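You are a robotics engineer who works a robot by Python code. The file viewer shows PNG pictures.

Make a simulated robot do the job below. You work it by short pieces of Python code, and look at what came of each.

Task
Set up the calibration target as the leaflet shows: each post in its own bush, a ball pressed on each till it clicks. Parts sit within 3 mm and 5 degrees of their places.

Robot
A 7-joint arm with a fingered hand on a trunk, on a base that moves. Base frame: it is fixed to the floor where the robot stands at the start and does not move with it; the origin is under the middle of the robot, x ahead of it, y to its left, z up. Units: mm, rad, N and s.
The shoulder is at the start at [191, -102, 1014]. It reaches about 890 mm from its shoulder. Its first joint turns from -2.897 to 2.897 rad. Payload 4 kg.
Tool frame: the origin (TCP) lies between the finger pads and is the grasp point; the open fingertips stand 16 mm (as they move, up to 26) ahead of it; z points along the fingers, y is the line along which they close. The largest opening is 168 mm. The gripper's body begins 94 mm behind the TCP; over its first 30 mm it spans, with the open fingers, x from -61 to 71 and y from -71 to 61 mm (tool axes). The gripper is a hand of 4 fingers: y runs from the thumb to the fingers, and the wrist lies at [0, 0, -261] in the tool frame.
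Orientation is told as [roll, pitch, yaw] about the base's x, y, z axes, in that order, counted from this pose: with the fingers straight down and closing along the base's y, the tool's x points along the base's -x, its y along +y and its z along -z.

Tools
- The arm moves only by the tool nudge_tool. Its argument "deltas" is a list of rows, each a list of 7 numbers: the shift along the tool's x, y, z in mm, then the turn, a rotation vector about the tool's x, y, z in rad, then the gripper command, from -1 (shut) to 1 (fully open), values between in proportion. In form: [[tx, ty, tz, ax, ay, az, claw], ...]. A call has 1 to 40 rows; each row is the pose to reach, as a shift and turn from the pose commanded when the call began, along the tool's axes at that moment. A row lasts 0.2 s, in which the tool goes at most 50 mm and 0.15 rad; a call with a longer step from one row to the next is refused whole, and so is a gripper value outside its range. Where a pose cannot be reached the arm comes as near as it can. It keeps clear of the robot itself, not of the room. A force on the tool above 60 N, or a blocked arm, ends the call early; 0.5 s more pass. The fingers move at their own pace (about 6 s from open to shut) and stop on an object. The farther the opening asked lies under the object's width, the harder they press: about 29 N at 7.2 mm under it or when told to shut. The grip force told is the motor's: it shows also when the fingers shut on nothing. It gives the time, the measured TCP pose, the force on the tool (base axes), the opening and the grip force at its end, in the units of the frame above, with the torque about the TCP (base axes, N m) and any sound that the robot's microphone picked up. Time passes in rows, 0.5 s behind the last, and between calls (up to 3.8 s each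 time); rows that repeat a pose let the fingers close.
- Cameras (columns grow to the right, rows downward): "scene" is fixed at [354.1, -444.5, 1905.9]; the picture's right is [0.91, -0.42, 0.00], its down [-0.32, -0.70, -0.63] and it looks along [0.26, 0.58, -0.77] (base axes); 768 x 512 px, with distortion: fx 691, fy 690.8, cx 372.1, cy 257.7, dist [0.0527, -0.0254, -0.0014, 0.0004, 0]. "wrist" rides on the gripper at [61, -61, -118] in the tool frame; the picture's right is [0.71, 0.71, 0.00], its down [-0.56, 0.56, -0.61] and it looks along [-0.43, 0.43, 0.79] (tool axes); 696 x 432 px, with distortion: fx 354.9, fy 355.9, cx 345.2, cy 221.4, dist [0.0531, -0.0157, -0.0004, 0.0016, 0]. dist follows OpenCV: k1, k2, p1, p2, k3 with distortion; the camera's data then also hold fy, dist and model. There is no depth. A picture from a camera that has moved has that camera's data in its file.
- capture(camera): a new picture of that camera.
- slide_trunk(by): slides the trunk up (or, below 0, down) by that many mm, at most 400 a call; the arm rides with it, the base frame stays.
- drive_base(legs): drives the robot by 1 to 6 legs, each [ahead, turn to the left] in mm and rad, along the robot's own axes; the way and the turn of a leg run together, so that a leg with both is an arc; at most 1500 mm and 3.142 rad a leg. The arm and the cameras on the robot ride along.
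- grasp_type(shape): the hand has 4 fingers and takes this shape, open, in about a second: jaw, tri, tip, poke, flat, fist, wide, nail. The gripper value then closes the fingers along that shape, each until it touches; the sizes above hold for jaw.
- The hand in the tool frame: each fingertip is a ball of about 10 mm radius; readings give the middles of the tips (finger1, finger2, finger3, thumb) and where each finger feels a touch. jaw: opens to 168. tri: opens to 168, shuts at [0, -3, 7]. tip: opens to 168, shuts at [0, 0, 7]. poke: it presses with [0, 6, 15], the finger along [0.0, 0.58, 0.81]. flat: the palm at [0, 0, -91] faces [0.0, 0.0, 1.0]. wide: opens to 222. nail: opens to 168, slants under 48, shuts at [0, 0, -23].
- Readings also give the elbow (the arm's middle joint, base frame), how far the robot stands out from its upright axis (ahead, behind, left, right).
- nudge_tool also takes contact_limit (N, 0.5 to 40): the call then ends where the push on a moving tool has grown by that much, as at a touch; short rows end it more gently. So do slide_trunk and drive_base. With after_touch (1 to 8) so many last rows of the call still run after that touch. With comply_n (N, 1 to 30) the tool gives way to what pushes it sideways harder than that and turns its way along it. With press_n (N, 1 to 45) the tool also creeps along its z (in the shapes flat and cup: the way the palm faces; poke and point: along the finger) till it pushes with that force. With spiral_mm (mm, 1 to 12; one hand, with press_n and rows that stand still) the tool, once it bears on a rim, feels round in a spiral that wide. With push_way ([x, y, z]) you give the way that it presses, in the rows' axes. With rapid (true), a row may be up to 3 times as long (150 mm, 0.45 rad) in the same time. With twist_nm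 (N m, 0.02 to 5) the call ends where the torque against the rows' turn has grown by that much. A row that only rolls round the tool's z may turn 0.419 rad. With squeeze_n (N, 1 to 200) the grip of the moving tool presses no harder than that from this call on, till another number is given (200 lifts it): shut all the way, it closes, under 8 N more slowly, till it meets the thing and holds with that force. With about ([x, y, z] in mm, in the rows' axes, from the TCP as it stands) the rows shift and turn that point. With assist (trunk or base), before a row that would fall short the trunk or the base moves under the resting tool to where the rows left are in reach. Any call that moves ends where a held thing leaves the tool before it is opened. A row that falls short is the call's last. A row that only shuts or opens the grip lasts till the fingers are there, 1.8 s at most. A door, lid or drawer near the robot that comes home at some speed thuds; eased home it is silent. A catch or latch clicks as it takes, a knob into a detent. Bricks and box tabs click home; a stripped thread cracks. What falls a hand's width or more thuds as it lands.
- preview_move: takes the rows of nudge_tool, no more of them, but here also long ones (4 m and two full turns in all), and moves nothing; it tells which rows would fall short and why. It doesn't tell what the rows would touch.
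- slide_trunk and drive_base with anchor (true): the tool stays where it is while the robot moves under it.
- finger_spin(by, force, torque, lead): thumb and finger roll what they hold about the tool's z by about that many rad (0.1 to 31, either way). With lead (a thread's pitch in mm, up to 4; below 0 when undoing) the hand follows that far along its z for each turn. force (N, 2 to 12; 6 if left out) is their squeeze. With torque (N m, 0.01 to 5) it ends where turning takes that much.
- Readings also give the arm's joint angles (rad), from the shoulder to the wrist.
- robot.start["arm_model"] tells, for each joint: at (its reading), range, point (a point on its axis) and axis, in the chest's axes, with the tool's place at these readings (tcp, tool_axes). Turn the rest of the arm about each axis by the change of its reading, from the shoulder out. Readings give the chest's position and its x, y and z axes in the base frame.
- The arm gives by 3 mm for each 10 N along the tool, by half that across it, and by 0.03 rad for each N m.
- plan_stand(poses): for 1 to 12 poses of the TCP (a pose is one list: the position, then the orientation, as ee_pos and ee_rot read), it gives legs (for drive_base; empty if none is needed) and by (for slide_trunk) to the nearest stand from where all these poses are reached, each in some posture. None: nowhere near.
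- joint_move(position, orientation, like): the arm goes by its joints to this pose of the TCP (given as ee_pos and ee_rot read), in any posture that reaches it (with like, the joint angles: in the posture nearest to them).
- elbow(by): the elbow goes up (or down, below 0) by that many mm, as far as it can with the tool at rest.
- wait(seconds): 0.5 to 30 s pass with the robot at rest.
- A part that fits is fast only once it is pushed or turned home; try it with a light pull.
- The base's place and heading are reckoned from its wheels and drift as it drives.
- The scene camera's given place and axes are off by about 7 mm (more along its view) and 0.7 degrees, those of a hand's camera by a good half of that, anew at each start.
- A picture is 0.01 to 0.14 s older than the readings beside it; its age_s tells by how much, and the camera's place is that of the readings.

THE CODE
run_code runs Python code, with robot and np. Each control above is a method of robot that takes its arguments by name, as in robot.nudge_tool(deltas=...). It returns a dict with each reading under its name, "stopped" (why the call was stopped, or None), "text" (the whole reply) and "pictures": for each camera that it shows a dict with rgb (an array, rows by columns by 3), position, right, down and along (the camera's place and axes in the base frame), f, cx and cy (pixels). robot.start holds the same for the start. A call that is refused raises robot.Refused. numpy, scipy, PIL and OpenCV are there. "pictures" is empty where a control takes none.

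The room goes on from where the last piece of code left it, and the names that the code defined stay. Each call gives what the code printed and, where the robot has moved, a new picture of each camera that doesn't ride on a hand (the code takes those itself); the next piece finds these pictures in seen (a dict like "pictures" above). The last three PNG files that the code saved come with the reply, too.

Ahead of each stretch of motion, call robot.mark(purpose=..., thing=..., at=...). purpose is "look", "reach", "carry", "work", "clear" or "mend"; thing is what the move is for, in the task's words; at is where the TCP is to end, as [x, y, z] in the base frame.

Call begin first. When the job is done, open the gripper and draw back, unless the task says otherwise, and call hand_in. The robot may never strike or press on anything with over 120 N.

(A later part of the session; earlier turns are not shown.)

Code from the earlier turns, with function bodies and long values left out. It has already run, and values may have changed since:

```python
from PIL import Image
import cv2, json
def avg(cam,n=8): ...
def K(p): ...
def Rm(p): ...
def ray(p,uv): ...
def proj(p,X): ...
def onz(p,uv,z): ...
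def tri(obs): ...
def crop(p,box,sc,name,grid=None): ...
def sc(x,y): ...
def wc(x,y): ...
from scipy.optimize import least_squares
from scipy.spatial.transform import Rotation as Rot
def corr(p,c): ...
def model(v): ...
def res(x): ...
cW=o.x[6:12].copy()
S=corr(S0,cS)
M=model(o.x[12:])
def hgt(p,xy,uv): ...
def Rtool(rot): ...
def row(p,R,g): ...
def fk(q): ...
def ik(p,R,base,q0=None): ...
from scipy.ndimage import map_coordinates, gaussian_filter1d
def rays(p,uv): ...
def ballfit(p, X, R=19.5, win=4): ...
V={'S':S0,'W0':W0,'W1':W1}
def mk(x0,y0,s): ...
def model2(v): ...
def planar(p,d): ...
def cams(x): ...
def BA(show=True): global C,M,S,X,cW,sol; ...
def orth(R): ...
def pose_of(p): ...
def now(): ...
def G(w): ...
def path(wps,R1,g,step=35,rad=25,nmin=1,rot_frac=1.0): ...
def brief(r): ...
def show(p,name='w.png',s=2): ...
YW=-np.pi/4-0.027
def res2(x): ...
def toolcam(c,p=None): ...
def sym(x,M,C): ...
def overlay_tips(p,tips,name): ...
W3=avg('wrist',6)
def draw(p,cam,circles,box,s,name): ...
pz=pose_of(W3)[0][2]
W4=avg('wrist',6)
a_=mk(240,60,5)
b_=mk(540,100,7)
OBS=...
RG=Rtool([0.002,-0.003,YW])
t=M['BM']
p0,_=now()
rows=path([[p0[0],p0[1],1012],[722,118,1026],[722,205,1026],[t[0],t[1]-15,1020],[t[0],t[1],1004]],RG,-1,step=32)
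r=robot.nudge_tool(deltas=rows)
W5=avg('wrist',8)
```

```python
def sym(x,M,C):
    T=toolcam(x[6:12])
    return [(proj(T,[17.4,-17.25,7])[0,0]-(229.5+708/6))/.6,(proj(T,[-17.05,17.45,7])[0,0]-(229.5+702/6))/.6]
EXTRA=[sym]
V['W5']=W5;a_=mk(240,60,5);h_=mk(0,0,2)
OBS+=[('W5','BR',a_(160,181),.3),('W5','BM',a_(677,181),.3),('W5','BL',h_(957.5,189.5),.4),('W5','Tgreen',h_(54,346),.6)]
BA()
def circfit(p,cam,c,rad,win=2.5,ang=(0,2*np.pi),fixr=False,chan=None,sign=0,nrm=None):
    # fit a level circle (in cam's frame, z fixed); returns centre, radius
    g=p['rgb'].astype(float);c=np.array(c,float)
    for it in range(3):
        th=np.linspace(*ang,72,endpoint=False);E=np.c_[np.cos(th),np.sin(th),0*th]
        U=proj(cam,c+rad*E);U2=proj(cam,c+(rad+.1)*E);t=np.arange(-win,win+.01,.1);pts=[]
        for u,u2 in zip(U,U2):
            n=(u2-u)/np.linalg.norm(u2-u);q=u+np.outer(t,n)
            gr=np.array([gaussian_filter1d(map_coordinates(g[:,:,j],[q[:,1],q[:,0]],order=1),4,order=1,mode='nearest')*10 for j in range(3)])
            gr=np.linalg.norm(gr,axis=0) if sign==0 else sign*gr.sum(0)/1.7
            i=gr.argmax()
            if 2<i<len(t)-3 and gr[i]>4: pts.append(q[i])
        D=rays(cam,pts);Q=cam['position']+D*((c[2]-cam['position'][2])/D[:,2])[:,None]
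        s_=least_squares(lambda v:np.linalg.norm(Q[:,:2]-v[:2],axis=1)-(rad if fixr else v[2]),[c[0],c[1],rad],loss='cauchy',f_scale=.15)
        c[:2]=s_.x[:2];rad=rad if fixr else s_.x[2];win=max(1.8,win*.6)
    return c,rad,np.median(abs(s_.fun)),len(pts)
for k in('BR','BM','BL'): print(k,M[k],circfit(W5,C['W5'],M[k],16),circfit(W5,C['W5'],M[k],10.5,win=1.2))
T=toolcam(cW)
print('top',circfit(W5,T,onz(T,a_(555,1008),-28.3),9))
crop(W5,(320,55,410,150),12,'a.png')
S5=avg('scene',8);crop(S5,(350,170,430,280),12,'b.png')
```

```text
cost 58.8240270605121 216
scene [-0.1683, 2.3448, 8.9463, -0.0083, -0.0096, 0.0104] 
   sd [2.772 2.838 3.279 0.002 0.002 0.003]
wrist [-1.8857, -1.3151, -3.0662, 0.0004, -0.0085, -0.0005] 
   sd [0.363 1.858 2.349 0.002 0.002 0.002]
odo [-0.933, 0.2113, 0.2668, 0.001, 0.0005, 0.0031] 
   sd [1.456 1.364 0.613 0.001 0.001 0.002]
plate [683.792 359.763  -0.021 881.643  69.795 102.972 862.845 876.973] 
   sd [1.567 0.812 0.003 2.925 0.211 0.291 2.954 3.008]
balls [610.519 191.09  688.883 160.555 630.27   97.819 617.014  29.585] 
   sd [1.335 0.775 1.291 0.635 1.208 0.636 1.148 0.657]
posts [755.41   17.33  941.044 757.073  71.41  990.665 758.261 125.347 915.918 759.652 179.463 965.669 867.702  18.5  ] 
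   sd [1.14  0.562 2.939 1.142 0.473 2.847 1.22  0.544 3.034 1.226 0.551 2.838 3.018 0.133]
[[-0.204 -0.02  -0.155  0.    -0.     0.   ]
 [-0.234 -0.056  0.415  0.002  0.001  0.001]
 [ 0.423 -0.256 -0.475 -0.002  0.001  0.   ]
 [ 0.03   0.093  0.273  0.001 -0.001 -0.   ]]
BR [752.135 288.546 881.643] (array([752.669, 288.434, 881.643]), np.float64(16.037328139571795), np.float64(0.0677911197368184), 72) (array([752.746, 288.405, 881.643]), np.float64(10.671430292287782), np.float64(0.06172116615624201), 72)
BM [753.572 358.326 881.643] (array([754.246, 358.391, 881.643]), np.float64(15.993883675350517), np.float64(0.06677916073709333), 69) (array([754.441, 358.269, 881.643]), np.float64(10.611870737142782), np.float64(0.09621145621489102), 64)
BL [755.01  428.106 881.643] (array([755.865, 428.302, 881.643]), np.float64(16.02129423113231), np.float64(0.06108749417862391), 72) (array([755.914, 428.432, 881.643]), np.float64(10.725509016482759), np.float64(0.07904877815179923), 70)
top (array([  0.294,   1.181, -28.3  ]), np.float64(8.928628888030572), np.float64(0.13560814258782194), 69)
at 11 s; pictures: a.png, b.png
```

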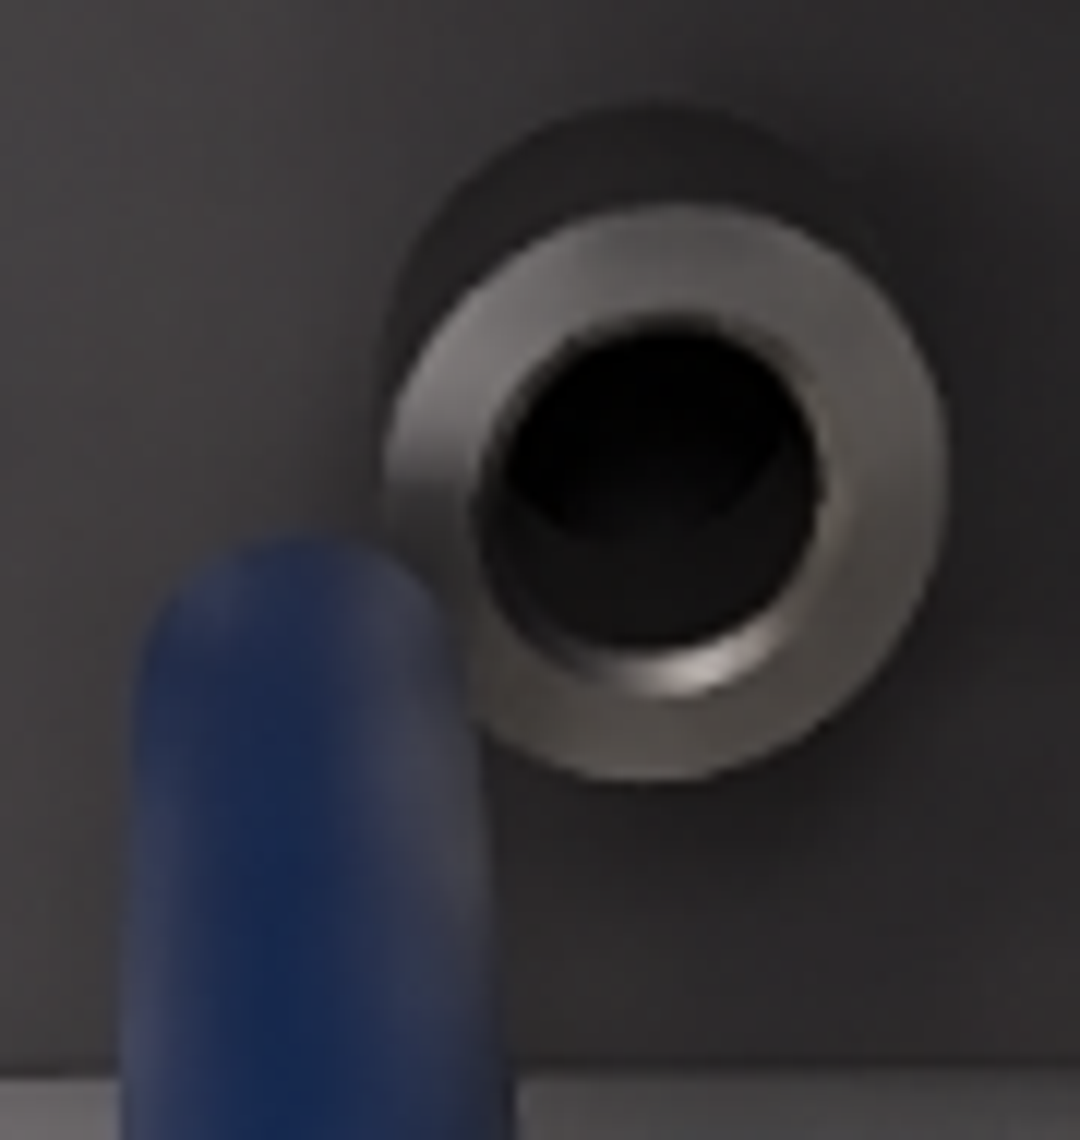

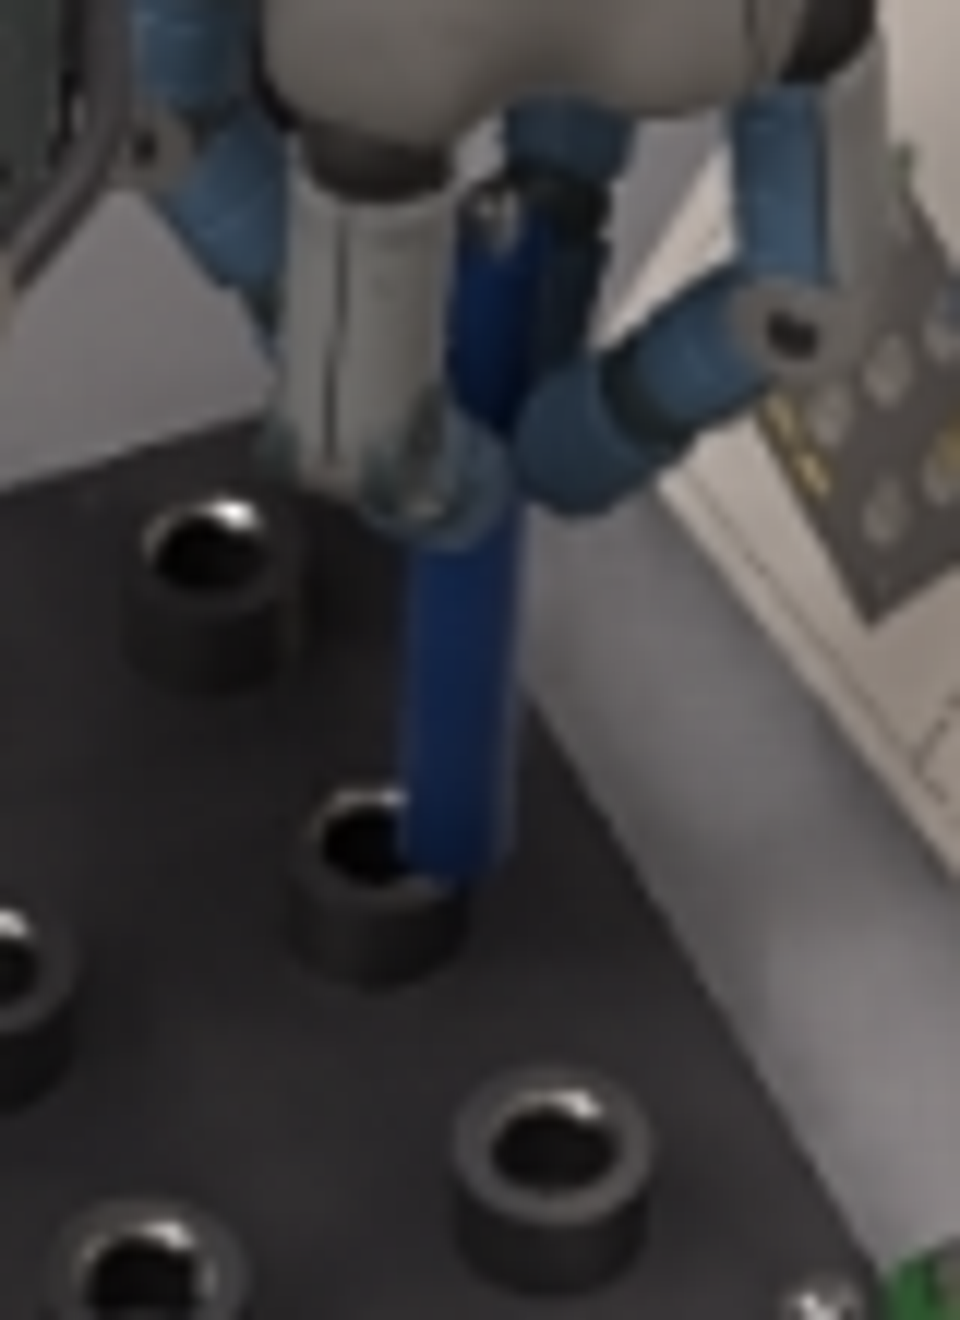

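```python
B,e=tri([(C['W5'],mk(320,55,12)(303,708)),(S,mk(350,170,12)(454,844))]);print(B,e)
print('bush in scene',mk(350,170,12)(378,846),proj(S,M['BM']))
def tool_from(cam):
    T=toolcam(cW);R=Rm(cam).T@Rm(T);return cam['position']-R@T['position'],R
p,R=tool_from(C['W5']);print(p,R.T@(B-p));top=p+R@[0.294,1.181,-28.3];print(top,(top-B)/np.linalg.norm(top-B),np.linalg.norm(top-B))
for z in (103,105,107,109): 
    c=circfit(W5,T,onz(T,mk(320,55,12)(303,708),z),9,ang=(-np.pi/4-1.4,-np.pi/4+1.4),fixr=True);print(c,p+R@c[0])
```

```text
[757.922 337.802 899.909] [np.float64(0.23340860679808018), np.float64(0.23340860679824071)]
bush in scene (381.0, 240.0) [[380.672 239.389]]
[ 759.994  337.775 1004.745] [  1.561  -1.881 104.829]
[ 760.55   338.75  1033.049] [0.02  0.007 1.   ] 133.17008495819806
(array([  1.892,  -2.252, 103.   ]), 9, np.float64(0.06408417757854501), 72) [757.419 337.783 901.736]
(array([  1.412,  -1.772, 105.   ]), 9, np.float64(0.12115597646679532), 72) [758.104 337.769 899.738]
(array([  0.919,  -1.287, 107.   ]), 9, np.float64(0.1211161513816501), 72) [758.803 337.748 897.74 ]
(array([  0.441,  -0.815, 109.   ]), 9, np.float64(0.1259254057417305), 72) [759.481 337.73  895.743]
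at 11 s; pictures: none, as the robot has not moved
```

```python
def rel(dp,rv=(0,0,0),g=-1,n=4,ease=True):
    _,Rc=now();out=[]
    for k in range(1,n+1):
        t=k/n;u=0.3*t+0.7*(3*t*t-2*t**3) if ease else t
        out.append([float(v) for v in np.r_[Rc.T@np.array(dp,float)*u,Rc.T@np.array(rv,float)*u,g]])
    return out
bt=np.array([1.45,-1.8,106.7]);rv=np.array([0.007,-0.018,0]);R2=Rot.from_rotvec(rv).as_matrix()@R
pt=np.array([754.2,358.4,886])-R2@bt;print(pt)
robot.mark(purpose='carry',thing='blue post',at=pt.tolist())
r=robot.nudge_tool(deltas=rel(pt-p,rv,n=4));brief(r)
W6=avg('wrist',8);S6=avg('scene',8);print(pose_of(W6))
c6=corr(W6,cW)
for k in('BR','BM','BL'): print(k,circfit(W6,c6,M[k],16))
p,R=pose_of(W6);print(p+R@bt)
crop(W6,(300,65,390,160),12,'a.png');crop(S6,(350,200,420,270),12,'b.png')
```

```text
[754.21  357.647 992.722]
clock: 12.7
ee_pos: [753.9, 357.8, 990.5]
ee_rot: [0.026, -0.012, -0.811]
force: [0.1, 0.1, -0.3]
wrist_torque: [0.0, -0.02, 0.0]
width: 14.8
finger_force: 28.5
fingertips: [[15.1, 0.0, 6.1], [-0.1, 16.5, 5.8], [-15.4, 0.3, 5.8], [0.1, -14.1, 5.7]]
touch: [[9.5, 0.8, 5.7], [-0.5, 10.5, 4.9], [-8.6, 1.3, 5.9], [-0.9, -8.0, 5.5]]
joint angles: [-0.255, -0.525, 0.531, 1.342, 0.035, 1.243, -0.009]
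joints allow a turn about the tool's z of: [3.142, -2.967]
chest position: [207.7, -0.2, 1093.8]
(array([754.706, 359.55 , 990.982]), array([[-0.688,  0.725,  0.026],
       [ 0.725,  0.688,  0.01 ],
       [-0.011,  0.026, -1.   ]]))
BR (array([754.066, 290.159, 881.643]), np.float64(15.9833666590961), np.float64(0.06160476031675799), 72)
BM (array([755.63 , 359.891, 881.643]), np.float64(15.99460018480539), np.float64(0.05171580516566898), 59)
BL (array([757.152, 429.679, 881.643]), np.float64(15.966330405290975), np.float64(0.07069384733928974), 72)
[755.196 360.436 884.262]
at 13 s; pictures: scene, a.png, b.png
```

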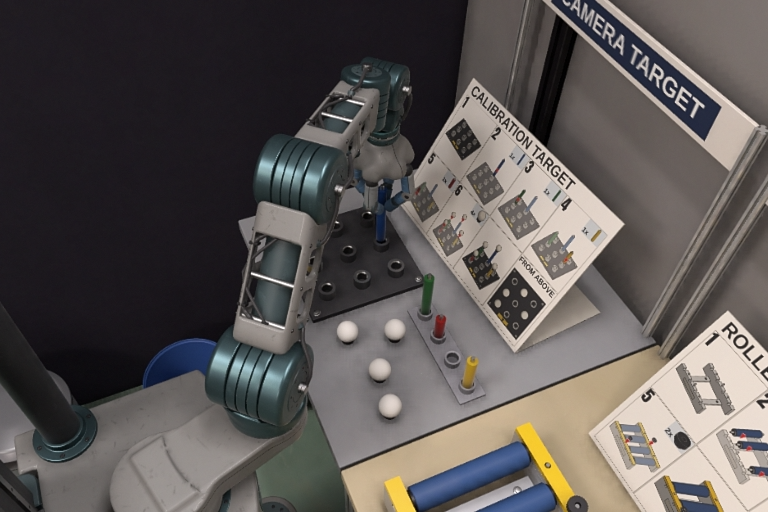

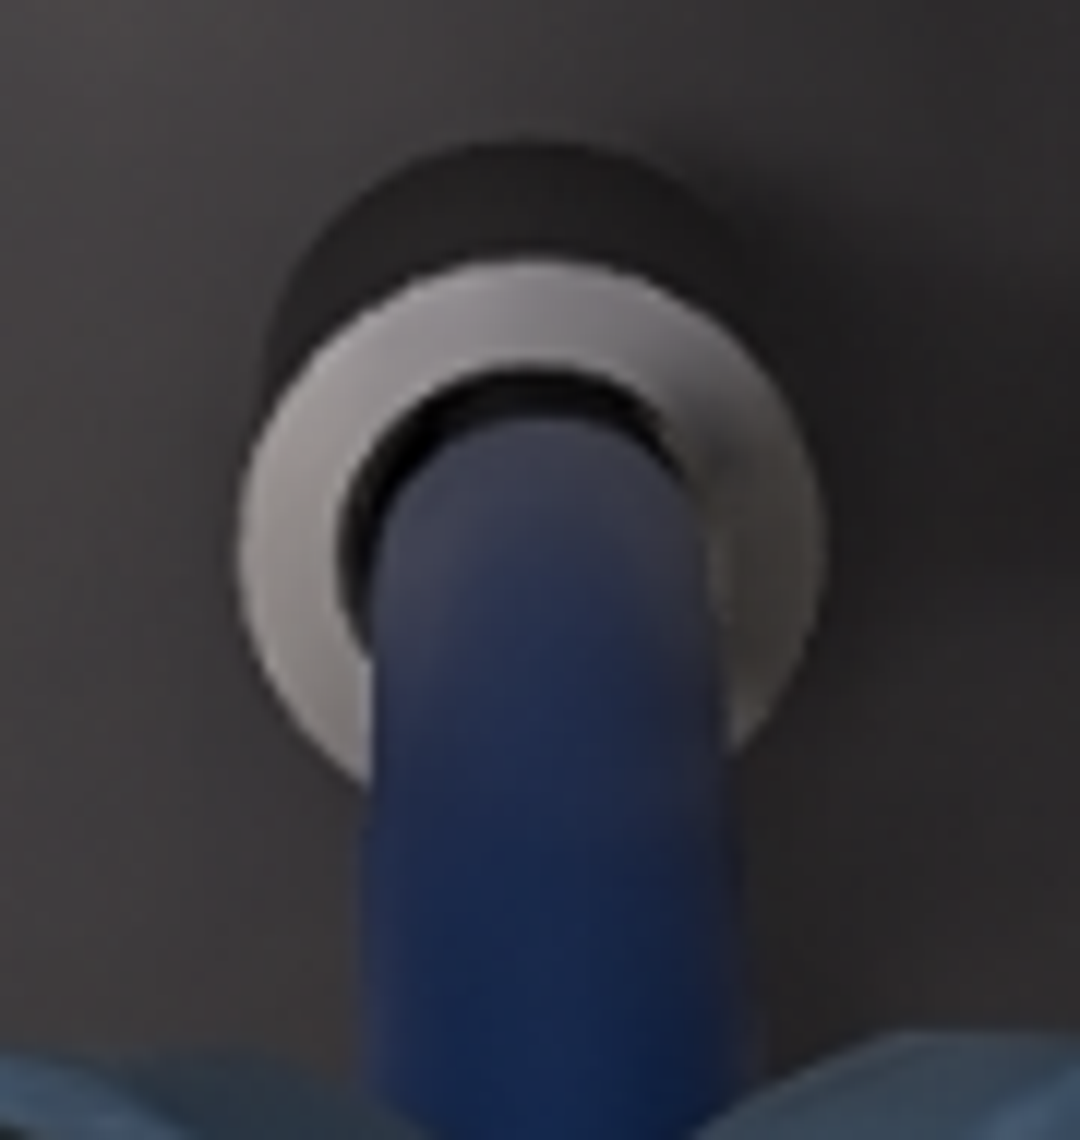

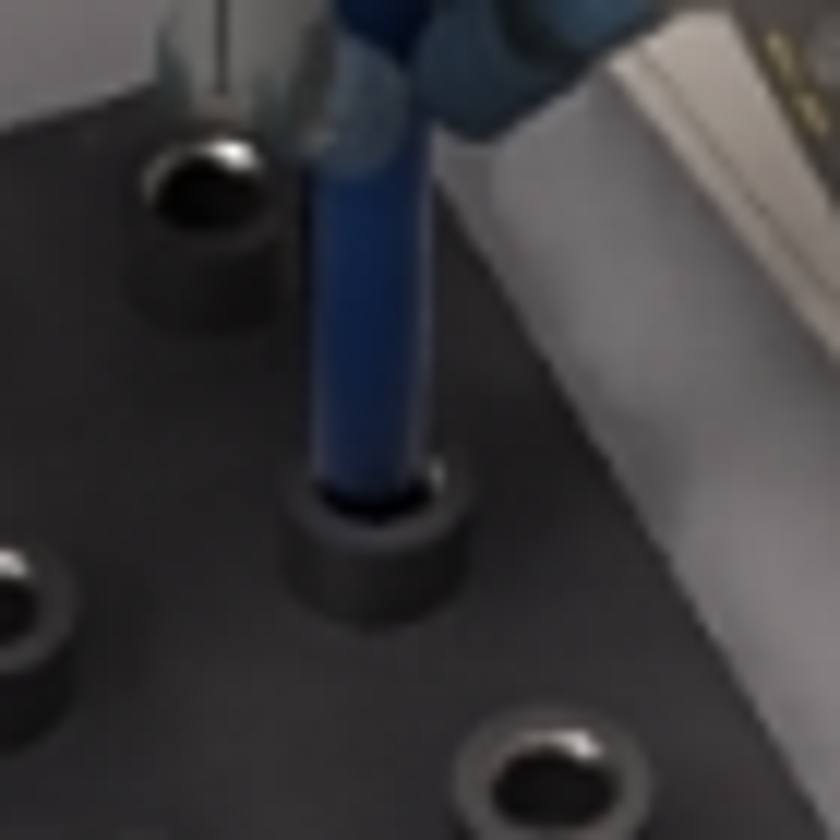

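```python
robot.mark(purpose='work',thing='blue post',at=[754,358,968])
r=robot.nudge_tool(deltas=rel([0.3,0,-25],n=6,ease=False),contact_limit=8);brief(r)
W7=avg('wrist',6);S7=avg('scene',6);print(pose_of(W7))
crop(W7,(240,60,450,320),5,'a.png');crop(S7,(350,170,430,280),10,'b.png')
print('top',circfit(W7,T,[0.3,1.2,-28.3],9,win=4))
```

```text
clock: 14.2
ee_pos: [754.9, 359.1, 968.5]
ee_rot: [0.026, -0.012, -0.811]
force: [0.2, -0.6, 0.9]
wrist_torque: [-0.02, 0.0, 0.01]
width: 14.7
finger_force: 28.5
fingertips: [[15.1, 0.0, 6.1], [-0.1, 16.5, 5.8], [-15.4, 0.3, 5.8], [0.1, -14.1, 5.7]]
touch: [[8.7, 0.8, 6.6], [0.6, 11.1, 6.1], [-9.8, 0.8, 5.8], [-0.3, -8.3, 4.7]]
joint angles: [-0.246, -0.534, 0.557, 1.384, 0.03, 1.173, 0.0]
joints allow a turn about the tool's z of: [3.142, -2.967]
chest position: [207.4, -0.5, 1093.9]
(array([754.08 , 358.962, 967.062]), array([[-0.686,  0.727,  0.026],
       [ 0.727,  0.686,  0.013],
       [-0.009,  0.028, -1.   ]]))
top (array([  0.359,   1.212, -28.3  ]), np.float64(8.937913685139504), np.float64(0.08778377194103903), 69)
at 14 s; pictures: scene, a.png, b.png
```

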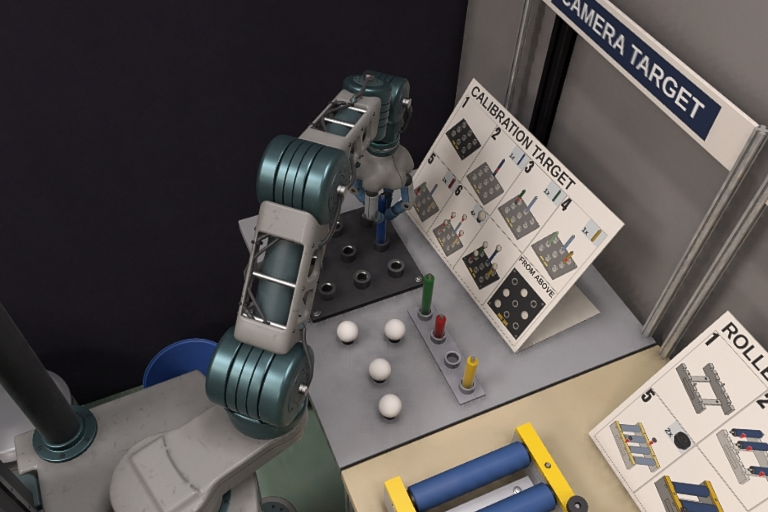

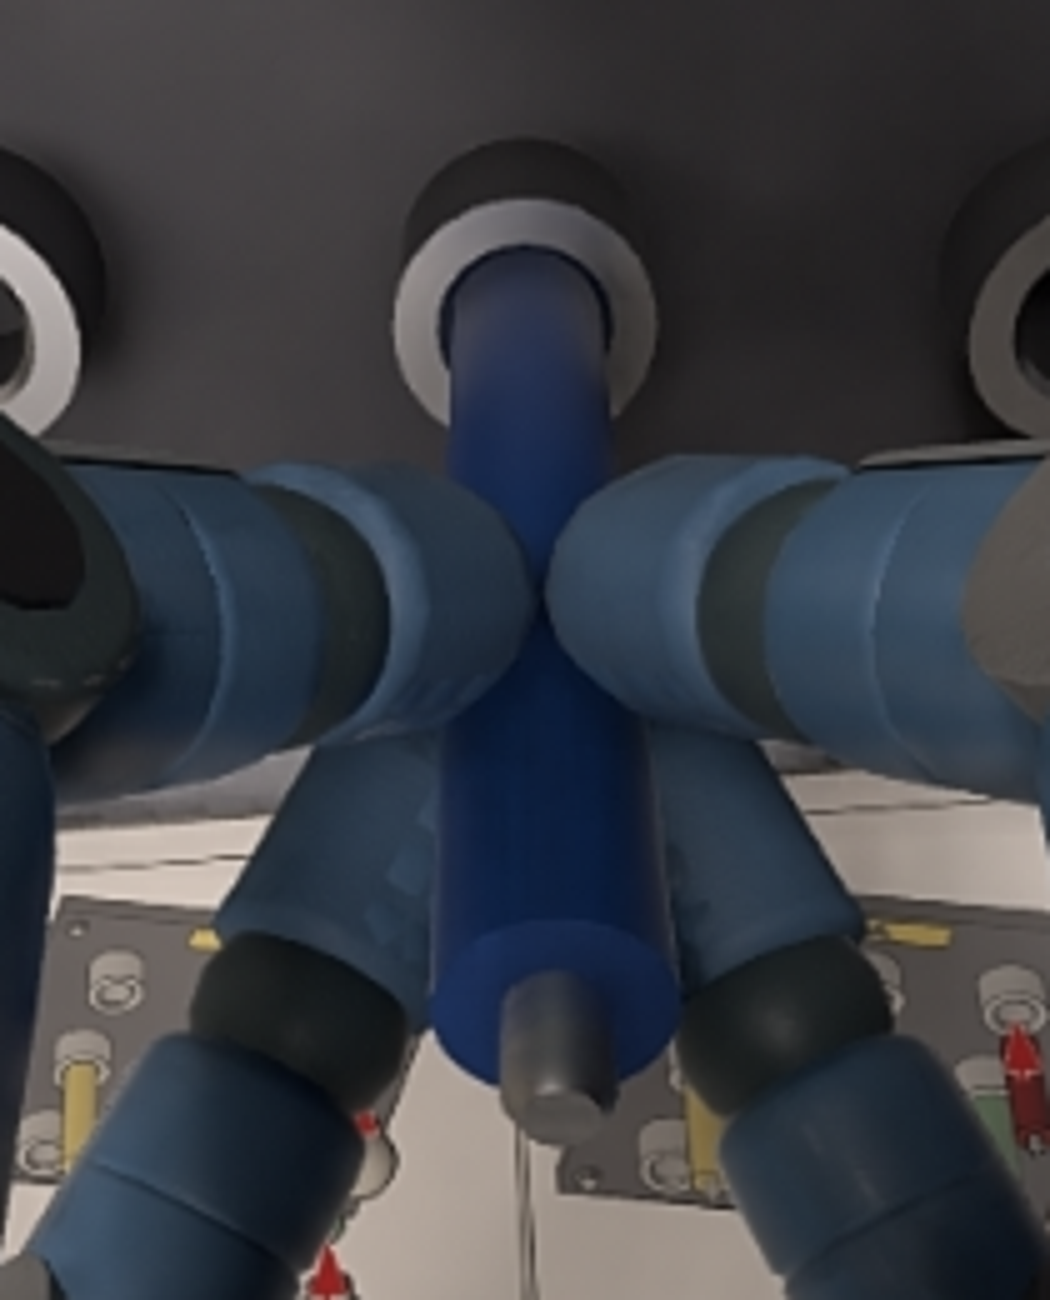

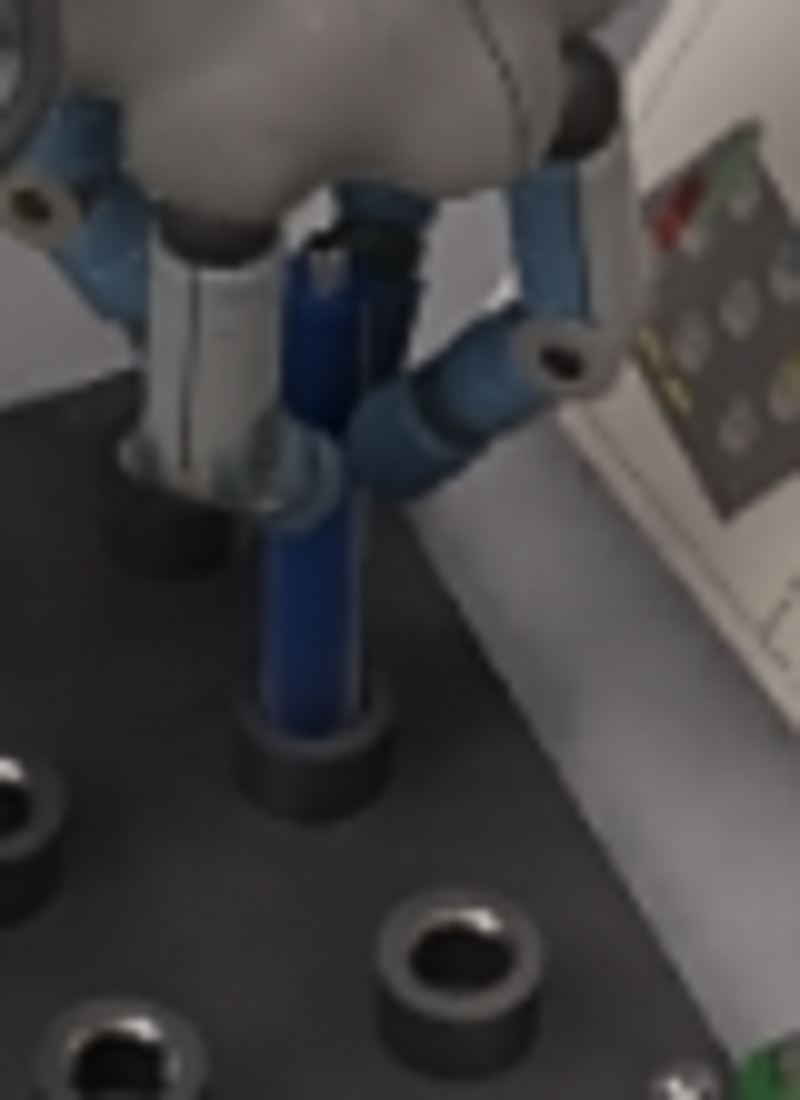

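```python
robot.mark(purpose='work',thing='blue post',at=[754,358,964])
r=robot.nudge_tool(deltas=rel([0,0,-10],n=5,ease=False),contact_limit=14);brief(r)
W8=avg('wrist',6);print(pose_of(W8))
print('top',circfit(W8,T,[0.3,1.2,-28.3],9,win=4))
crop(W8,(240,60,450,320),4,'a.png')
```

```text
clock: 15.7
ee_pos: [756.4, 359.4, 966.6]
ee_rot: [0.026, -0.012, -0.811]
force: [-0.3, -0.5, 3.8]
wrist_torque: [0.0, 0.06, 0.0]
width: 14.9
finger_force: 29.4
fingertips: [[15.1, 0.0, 6.1], [-0.1, 16.5, 5.8], [-15.4, 0.3, 5.8], [0.1, -14.1, 5.7]]
touch: [[9.2, 1.3, 5.3], [-0.5, 9.8, 6.1], [-8.6, 0.7, 6.8], [0.5, -7.6, 6.9]]
joint angles: [-0.248, -0.529, 0.562, 1.377, 0.026, 1.176, -0.003]
joints allow a turn about the tool's z of: [3.142, -2.967]
chest position: [207.2, -0.6, 1093.7]
stopped in row 5: the force on the tool changed by as much as was asked; the commanded pose now lies on the row's line, as far along as the tool got
(array([755.162, 358.513, 967.275]), array([[-0.686,  0.728,  0.025],
       [ 0.728,  0.686,  0.01 ],
       [-0.01 ,  0.025, -1.   ]]))
top (array([  0.097,   1.429, -28.3  ]), np.float64(8.936450860494308), np.float64(0.10287027525536452), 68)
at 16 s; pictures: scene, a.png
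```

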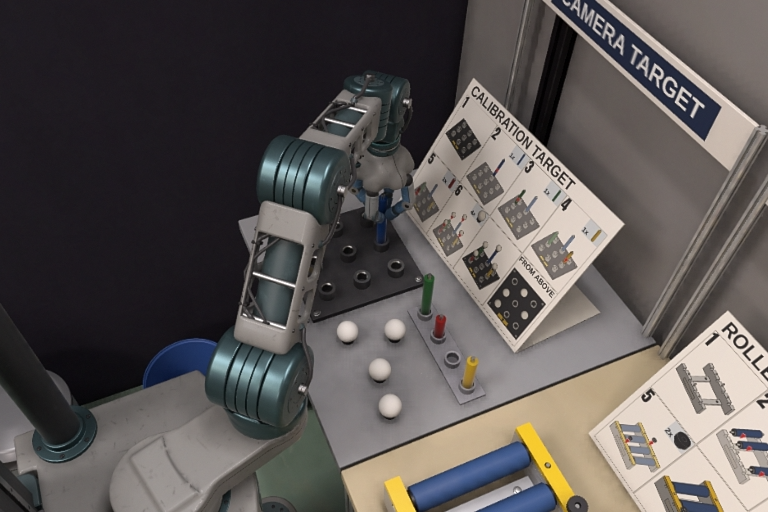

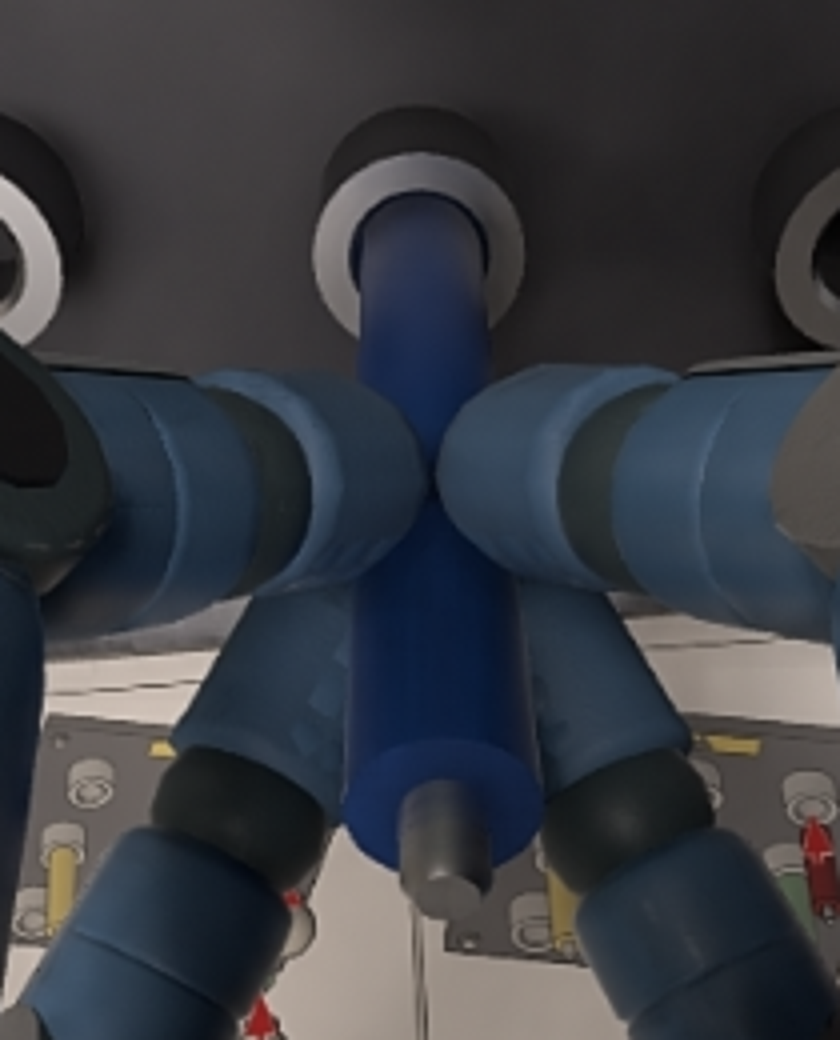

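```python
draw(W5,C['W5'],[([752.7,288.4,861.3],9.3,(255,255,0)),([752.7,288.4,861.3],16,(0,255,0))],(245,55,310,130),10,'b.png')
r=robot.nudge_tool(deltas=rel([0,0,-14],n=4,ease=False),contact_limit=20);brief(r)
r=robot.nudge_tool(deltas=rel([0,0,5],n=3,ease=False));brief(r)
W9=avg('wrist',6);print(pose_of(W9))
print('top',circfit(W9,T,[0.3,1.2,-28.3],9,win=4))
for w_ in (W7,W8,W9): print(circfit(w_,T,onz(T,a_(525,326),86),16,win=4))
crop(W9,(240,60,450,320),4,'a.png')
```

```text
clock: 17.2
ee_pos: [756.2, 360.1, 966.8]
ee_rot: [0.036, -0.01, -0.813]
force: [-0.4, -0.9, 3.8]
wrist_torque: [-0.05, 0.03, -0.01]
width: 15.8
finger_force: 29.2
fingertips: [[15.1, 0.0, 6.1], [-0.1, 16.5, 5.8], [-15.4, 0.3, 5.8], [0.1, -14.1, 5.7]]
touch: [[8.9, 0.6, 6.1], [0.1, 10.1, 6.6], [-8.6, 1.2, 5.7], [0.1, -8.8, 4.8]]
joint angles: [-0.248, -0.532, 0.555, 1.388, 0.028, 1.164, 0.0]
joints allow a turn about the tool's z of: [3.142, -2.967]
chest position: [207.3, -0.5, 1093.6]
stopped in row 4: the force on the tool changed by as much as was asked; the commanded pose now lies on the row's line, as far along as the tool got
clock: 18.1
ee_pos: [755.2, 360.8, 970.3]
ee_rot: [0.024, -0.008, -0.813]
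force: [0.7, -0.3, -0.4]
wrist_torque: [0.02, -0.07, -0.02]
width: 15.8
finger_force: 29.3
fingertips: [[15.1, 0.0, 6.1], [-0.1, 16.5, 5.8], [-15.4, 0.3, 5.8], [0.1, -14.1, 5.7]]
touch: [[9.2, 0.2, 6.4], [0.0, 10.2, 5.7], [-8.8, 0.7, 5.2], [0.3, -7.8, 5.2]]
joint angles: [-0.251, -0.524, 0.559, 1.372, 0.019, 1.189, 0.002]
joints allow a turn about the tool's z of: [3.142, -2.967]
chest position: [207.5, -0.3, 1093.8]
(array([755.016, 359.517, 969.505]), array([[-0.687,  0.726,  0.022],
       [ 0.726,  0.687,  0.013],
       [-0.006,  0.025, -1.   ]]))
top (array([  0.134,   2.147, -28.3  ]), np.float64(8.960312800723452), np.float64(0.14093956525152507), 71)
(array([ 1.068, -1.731, 86.   ]), np.float64(15.894005699047113), np.float64(0.05578414898016959), 57)
(array([ 1.537, -2.396, 86.   ]), np.float64(15.938034524363568), np.float64(0.057606397323851866), 57)
(array([ 1.831, -3.388, 86.   ]), np.float64(15.713467019558703), np.float64(0.05962781299396269), 58)
at 18 s; pictures: scene, b.png, a.png
```

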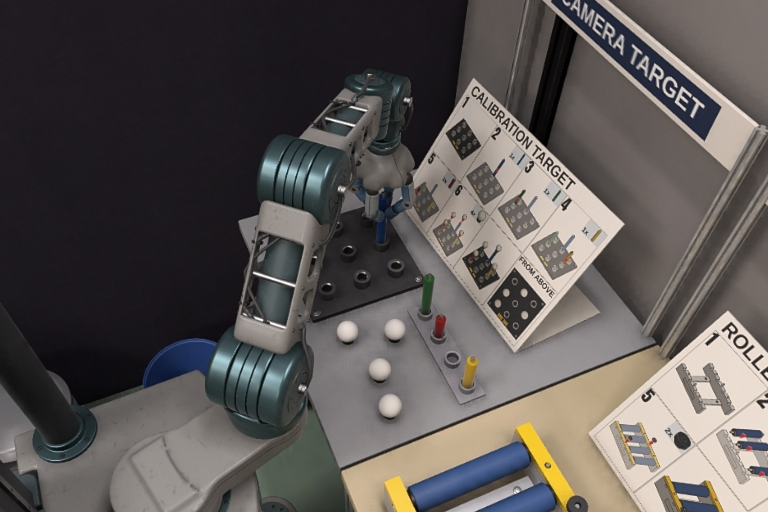

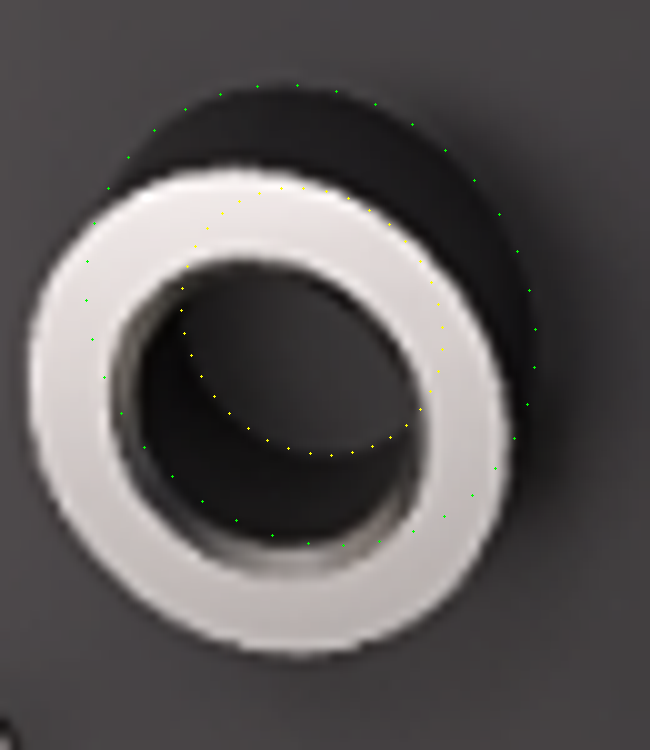

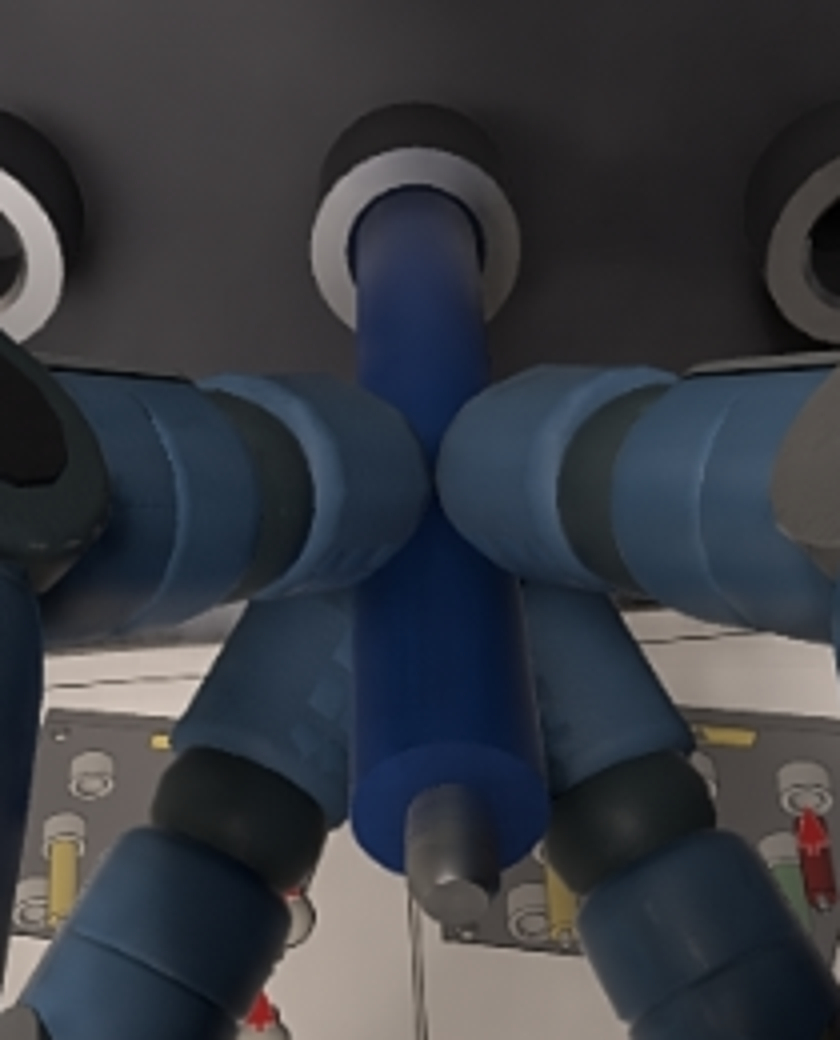

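```python
robot.mark(purpose='work',thing='blue post',at=[755,359,967])
r=robot.nudge_tool(deltas=rel([-0.3,-0.7,-4],n=2,ease=False));print(r['ee_pos'],r['force'])
robot.mark(purpose='clear',thing='blue post',at=[755,359,1040])
r=robot.nudge_tool(deltas=[[0,0,0,0,0,0,G(40)]]);print(r['ee_pos'],r['force'],r['width'])
W10=avg('wrist',6)
RG=Rtool([0,0,YW]);t=M['Tgreen'];p0,_=now()
robot.mark(purpose='reach',thing='green post',at=[float(t[0]),float(t[1]),938])
r=robot.nudge_tool(deltas=path([[p0[0],p0[1],1055],[t[0],t[1],1040],[t[0]+.3,t[1],938]],RG,G(40),step=32,rad=22));brief(r)
W11=avg('wrist',6);p,R=pose_of(W11);print(p)
draw(W11,T,[([0,0,p[2]-t[2]],9,(255,255,0)),([0,0,p[2]-867.7],13.5,(255,255,0))],(240,60,450,320),4,'a.png')
print(circfit(W11,T,[0,0,p[2]-t[2]],9,win=7))
crop(W10,(240,60,450,320),4,'b.png')
```

```text
[754.7, 356.8, 967.1] [0.1, 1.1, 1.0]
[754.4, 357.8, 965.9] [0.0, -0.4, 0.4] 41.7
clock: 23.2
ee_pos: [759.5, 179.3, 936.1]
ee_rot: [0.007, -0.002, -0.812]
force: [0.3, 0.2, -0.7]
wrist_torque: [0.01, -0.01, 0.02]
width: 41.1
finger_force: 0.0
fingertips: [[29.4, -0.2, 6.9], [0.5, 30.4, 6.5], [-29.9, -0.4, 7.5], [-0.1, -29.1, 6.3]]
joint angles: [0.03, -0.543, 0.326, 1.854, 0.003, 0.955, -0.244]
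joints allow a turn about the tool's z of: [3.491, -2.793]
chest position: [207.5, -0.5, 1093.8]
[758.465 180.749 936.472]
(array([  0.163,   0.333, -29.198]), np.float64(8.909491492038747), np.float64(0.09781808659232816), 65)
at 23 s; pictures: scene, a.png, b.png
```

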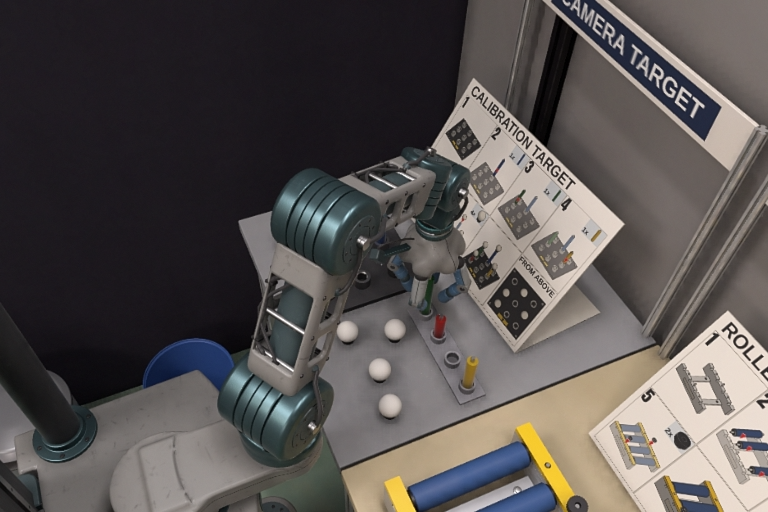

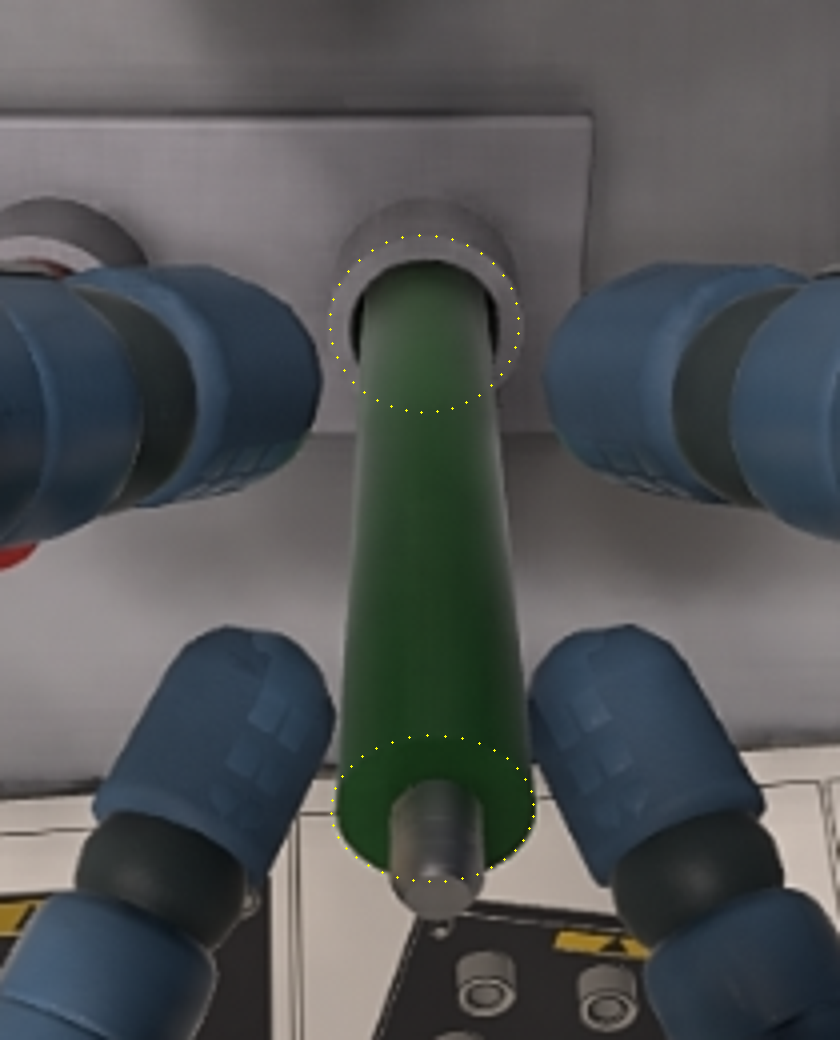

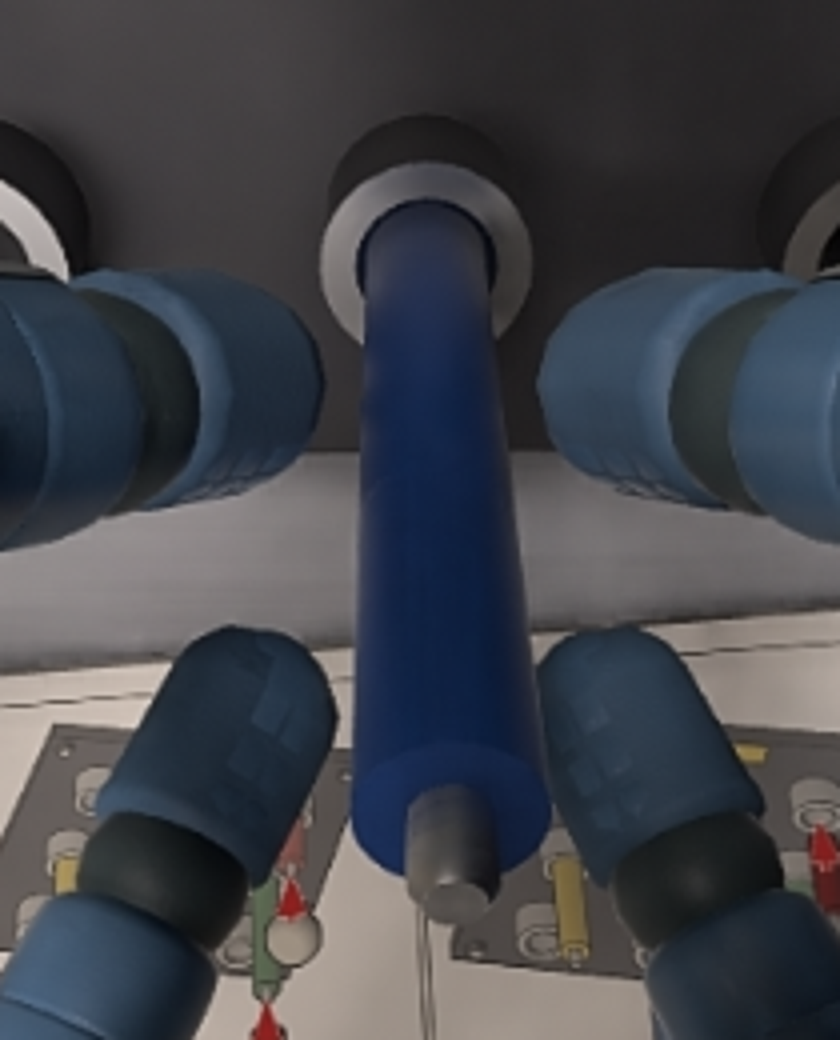

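```python
r=robot.nudge_tool(deltas=[[0,0,0,0,0,0,-1]]);print(r['width'],r['finger_force'],r['fingertips'],r['force'])
assert 12<r['width']<20
OFF=np.array([0.6,0,0]);t=M['ML']+OFF;p0,_=now();ztop=-29.2;zb=ztop+110
robot.mark(purpose='carry',thing='green post',at=[float(t[0]),float(t[1]),887+zb])
r=robot.nudge_tool(deltas=path([[p0[0],p0[1],990],[658,325,990],[660,390,988],[t[0],t[1],982],[t[0],t[1],887+zb]],RG,-1,step=32));brief(r)
def postlook(ztop,L,bush):
    w=avg('wrist',8);s=avg('scene',8);p,R=pose_of(w);c=corr(w,cW)
    top=circfit(w,T,[0,0,ztop],9,win=7);print('top',top)
    bot=circfit(w,T,[0,0,ztop+L-2],9,win=5,ang=(-np.pi/4-1.4,-np.pi/4+1.4),fixr=True);print('bot',bot)
    b=circfit(w,c,M[bush]+OFF,16,win=4);print('bush',b)
    print('tcp',p,'top',p+R@top[0],'bottom',p+R@bot[0])
    u=proj(c,M[bush])[0].astype(int)
    draw(w,c,[(b[0],16,(255,255,0)),(p+R@bot[0],9,(255,0,255))],(u[0]-50,u[1]-45,u[0]+50,u[1]+55),9,'a.png')
    u=proj(S,M[bush])[0].astype(int);crop(s,(u[0]-35,u[1]-55,u[0]+35,u[1]+20),11,'b.png');show(w)
    return w,s
W12,S12=postlook(ztop,110,'ML')
```

```text
11.5 20.4 [[14.1, 0.4, 6.2], [0.1, 14.9, 7.1], [-17.1, 0.5, 7.1], [-0.2, -14.7, 5.5]] [-0.1, 0.6, 0.0]
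Traceback (most recent call last):
  File "code25", line 3, in <module>
    assert 12<r['width']<20
           ^^^^^^^^^^^^^^^^
AssertionError
at 25 s; pictures: scene
```

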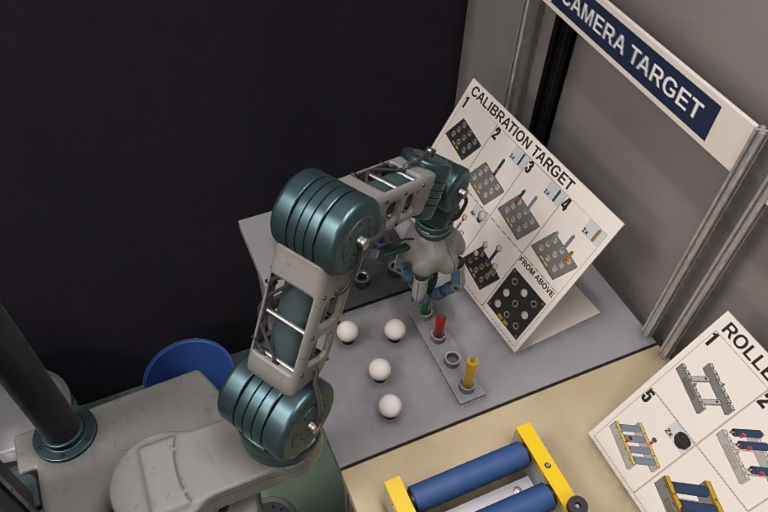

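```python
brief(r);w=avg('wrist',6);ztop=-29.2
draw(w,T,[([0,0,ztop],9,(255,255,0)),([0,0,68.8],13.5,(255,255,0))],(240,60,450,320),4,'a.png');print(circfit(w,T,[0,0,ztop],9,win=7))
```

```text
clock: 25.1
ee_pos: [759.3, 179.7, 935.9]
ee_rot: [0.007, -0.002, -0.812]
force: [-0.1, 0.6, 0.0]
mean force: [-0.07, 0.07, 0.36]
wrist_torque: [-0.01, -0.02, 0.0]
width: 11.5
finger_force: 20.4
fingertips: [[14.1, 0.4, 6.2], [0.1, 14.9, 7.1], [-17.1, 0.5, 7.1], [-0.2, -14.7, 5.5]]
touch: [[6.7, -0.8, 5.4], [-1.0, 9.0, 7.0], [-11.1, 0.1, 7.6], [-0.5, -9.1, 5.8]]
joint angles: [0.03, -0.543, 0.326, 1.854, 0.003, 0.955, -0.244]
joints allow a turn about the tool's z of: [3.491, -2.793]
chest position: [207.5, -0.4, 1093.8]
(array([ -1.657,  -0.77 , -29.2  ]), np.float64(8.916014506637884), np.float64(0.13253058431939913), 62)
at 25 s; pictures: a.png
```

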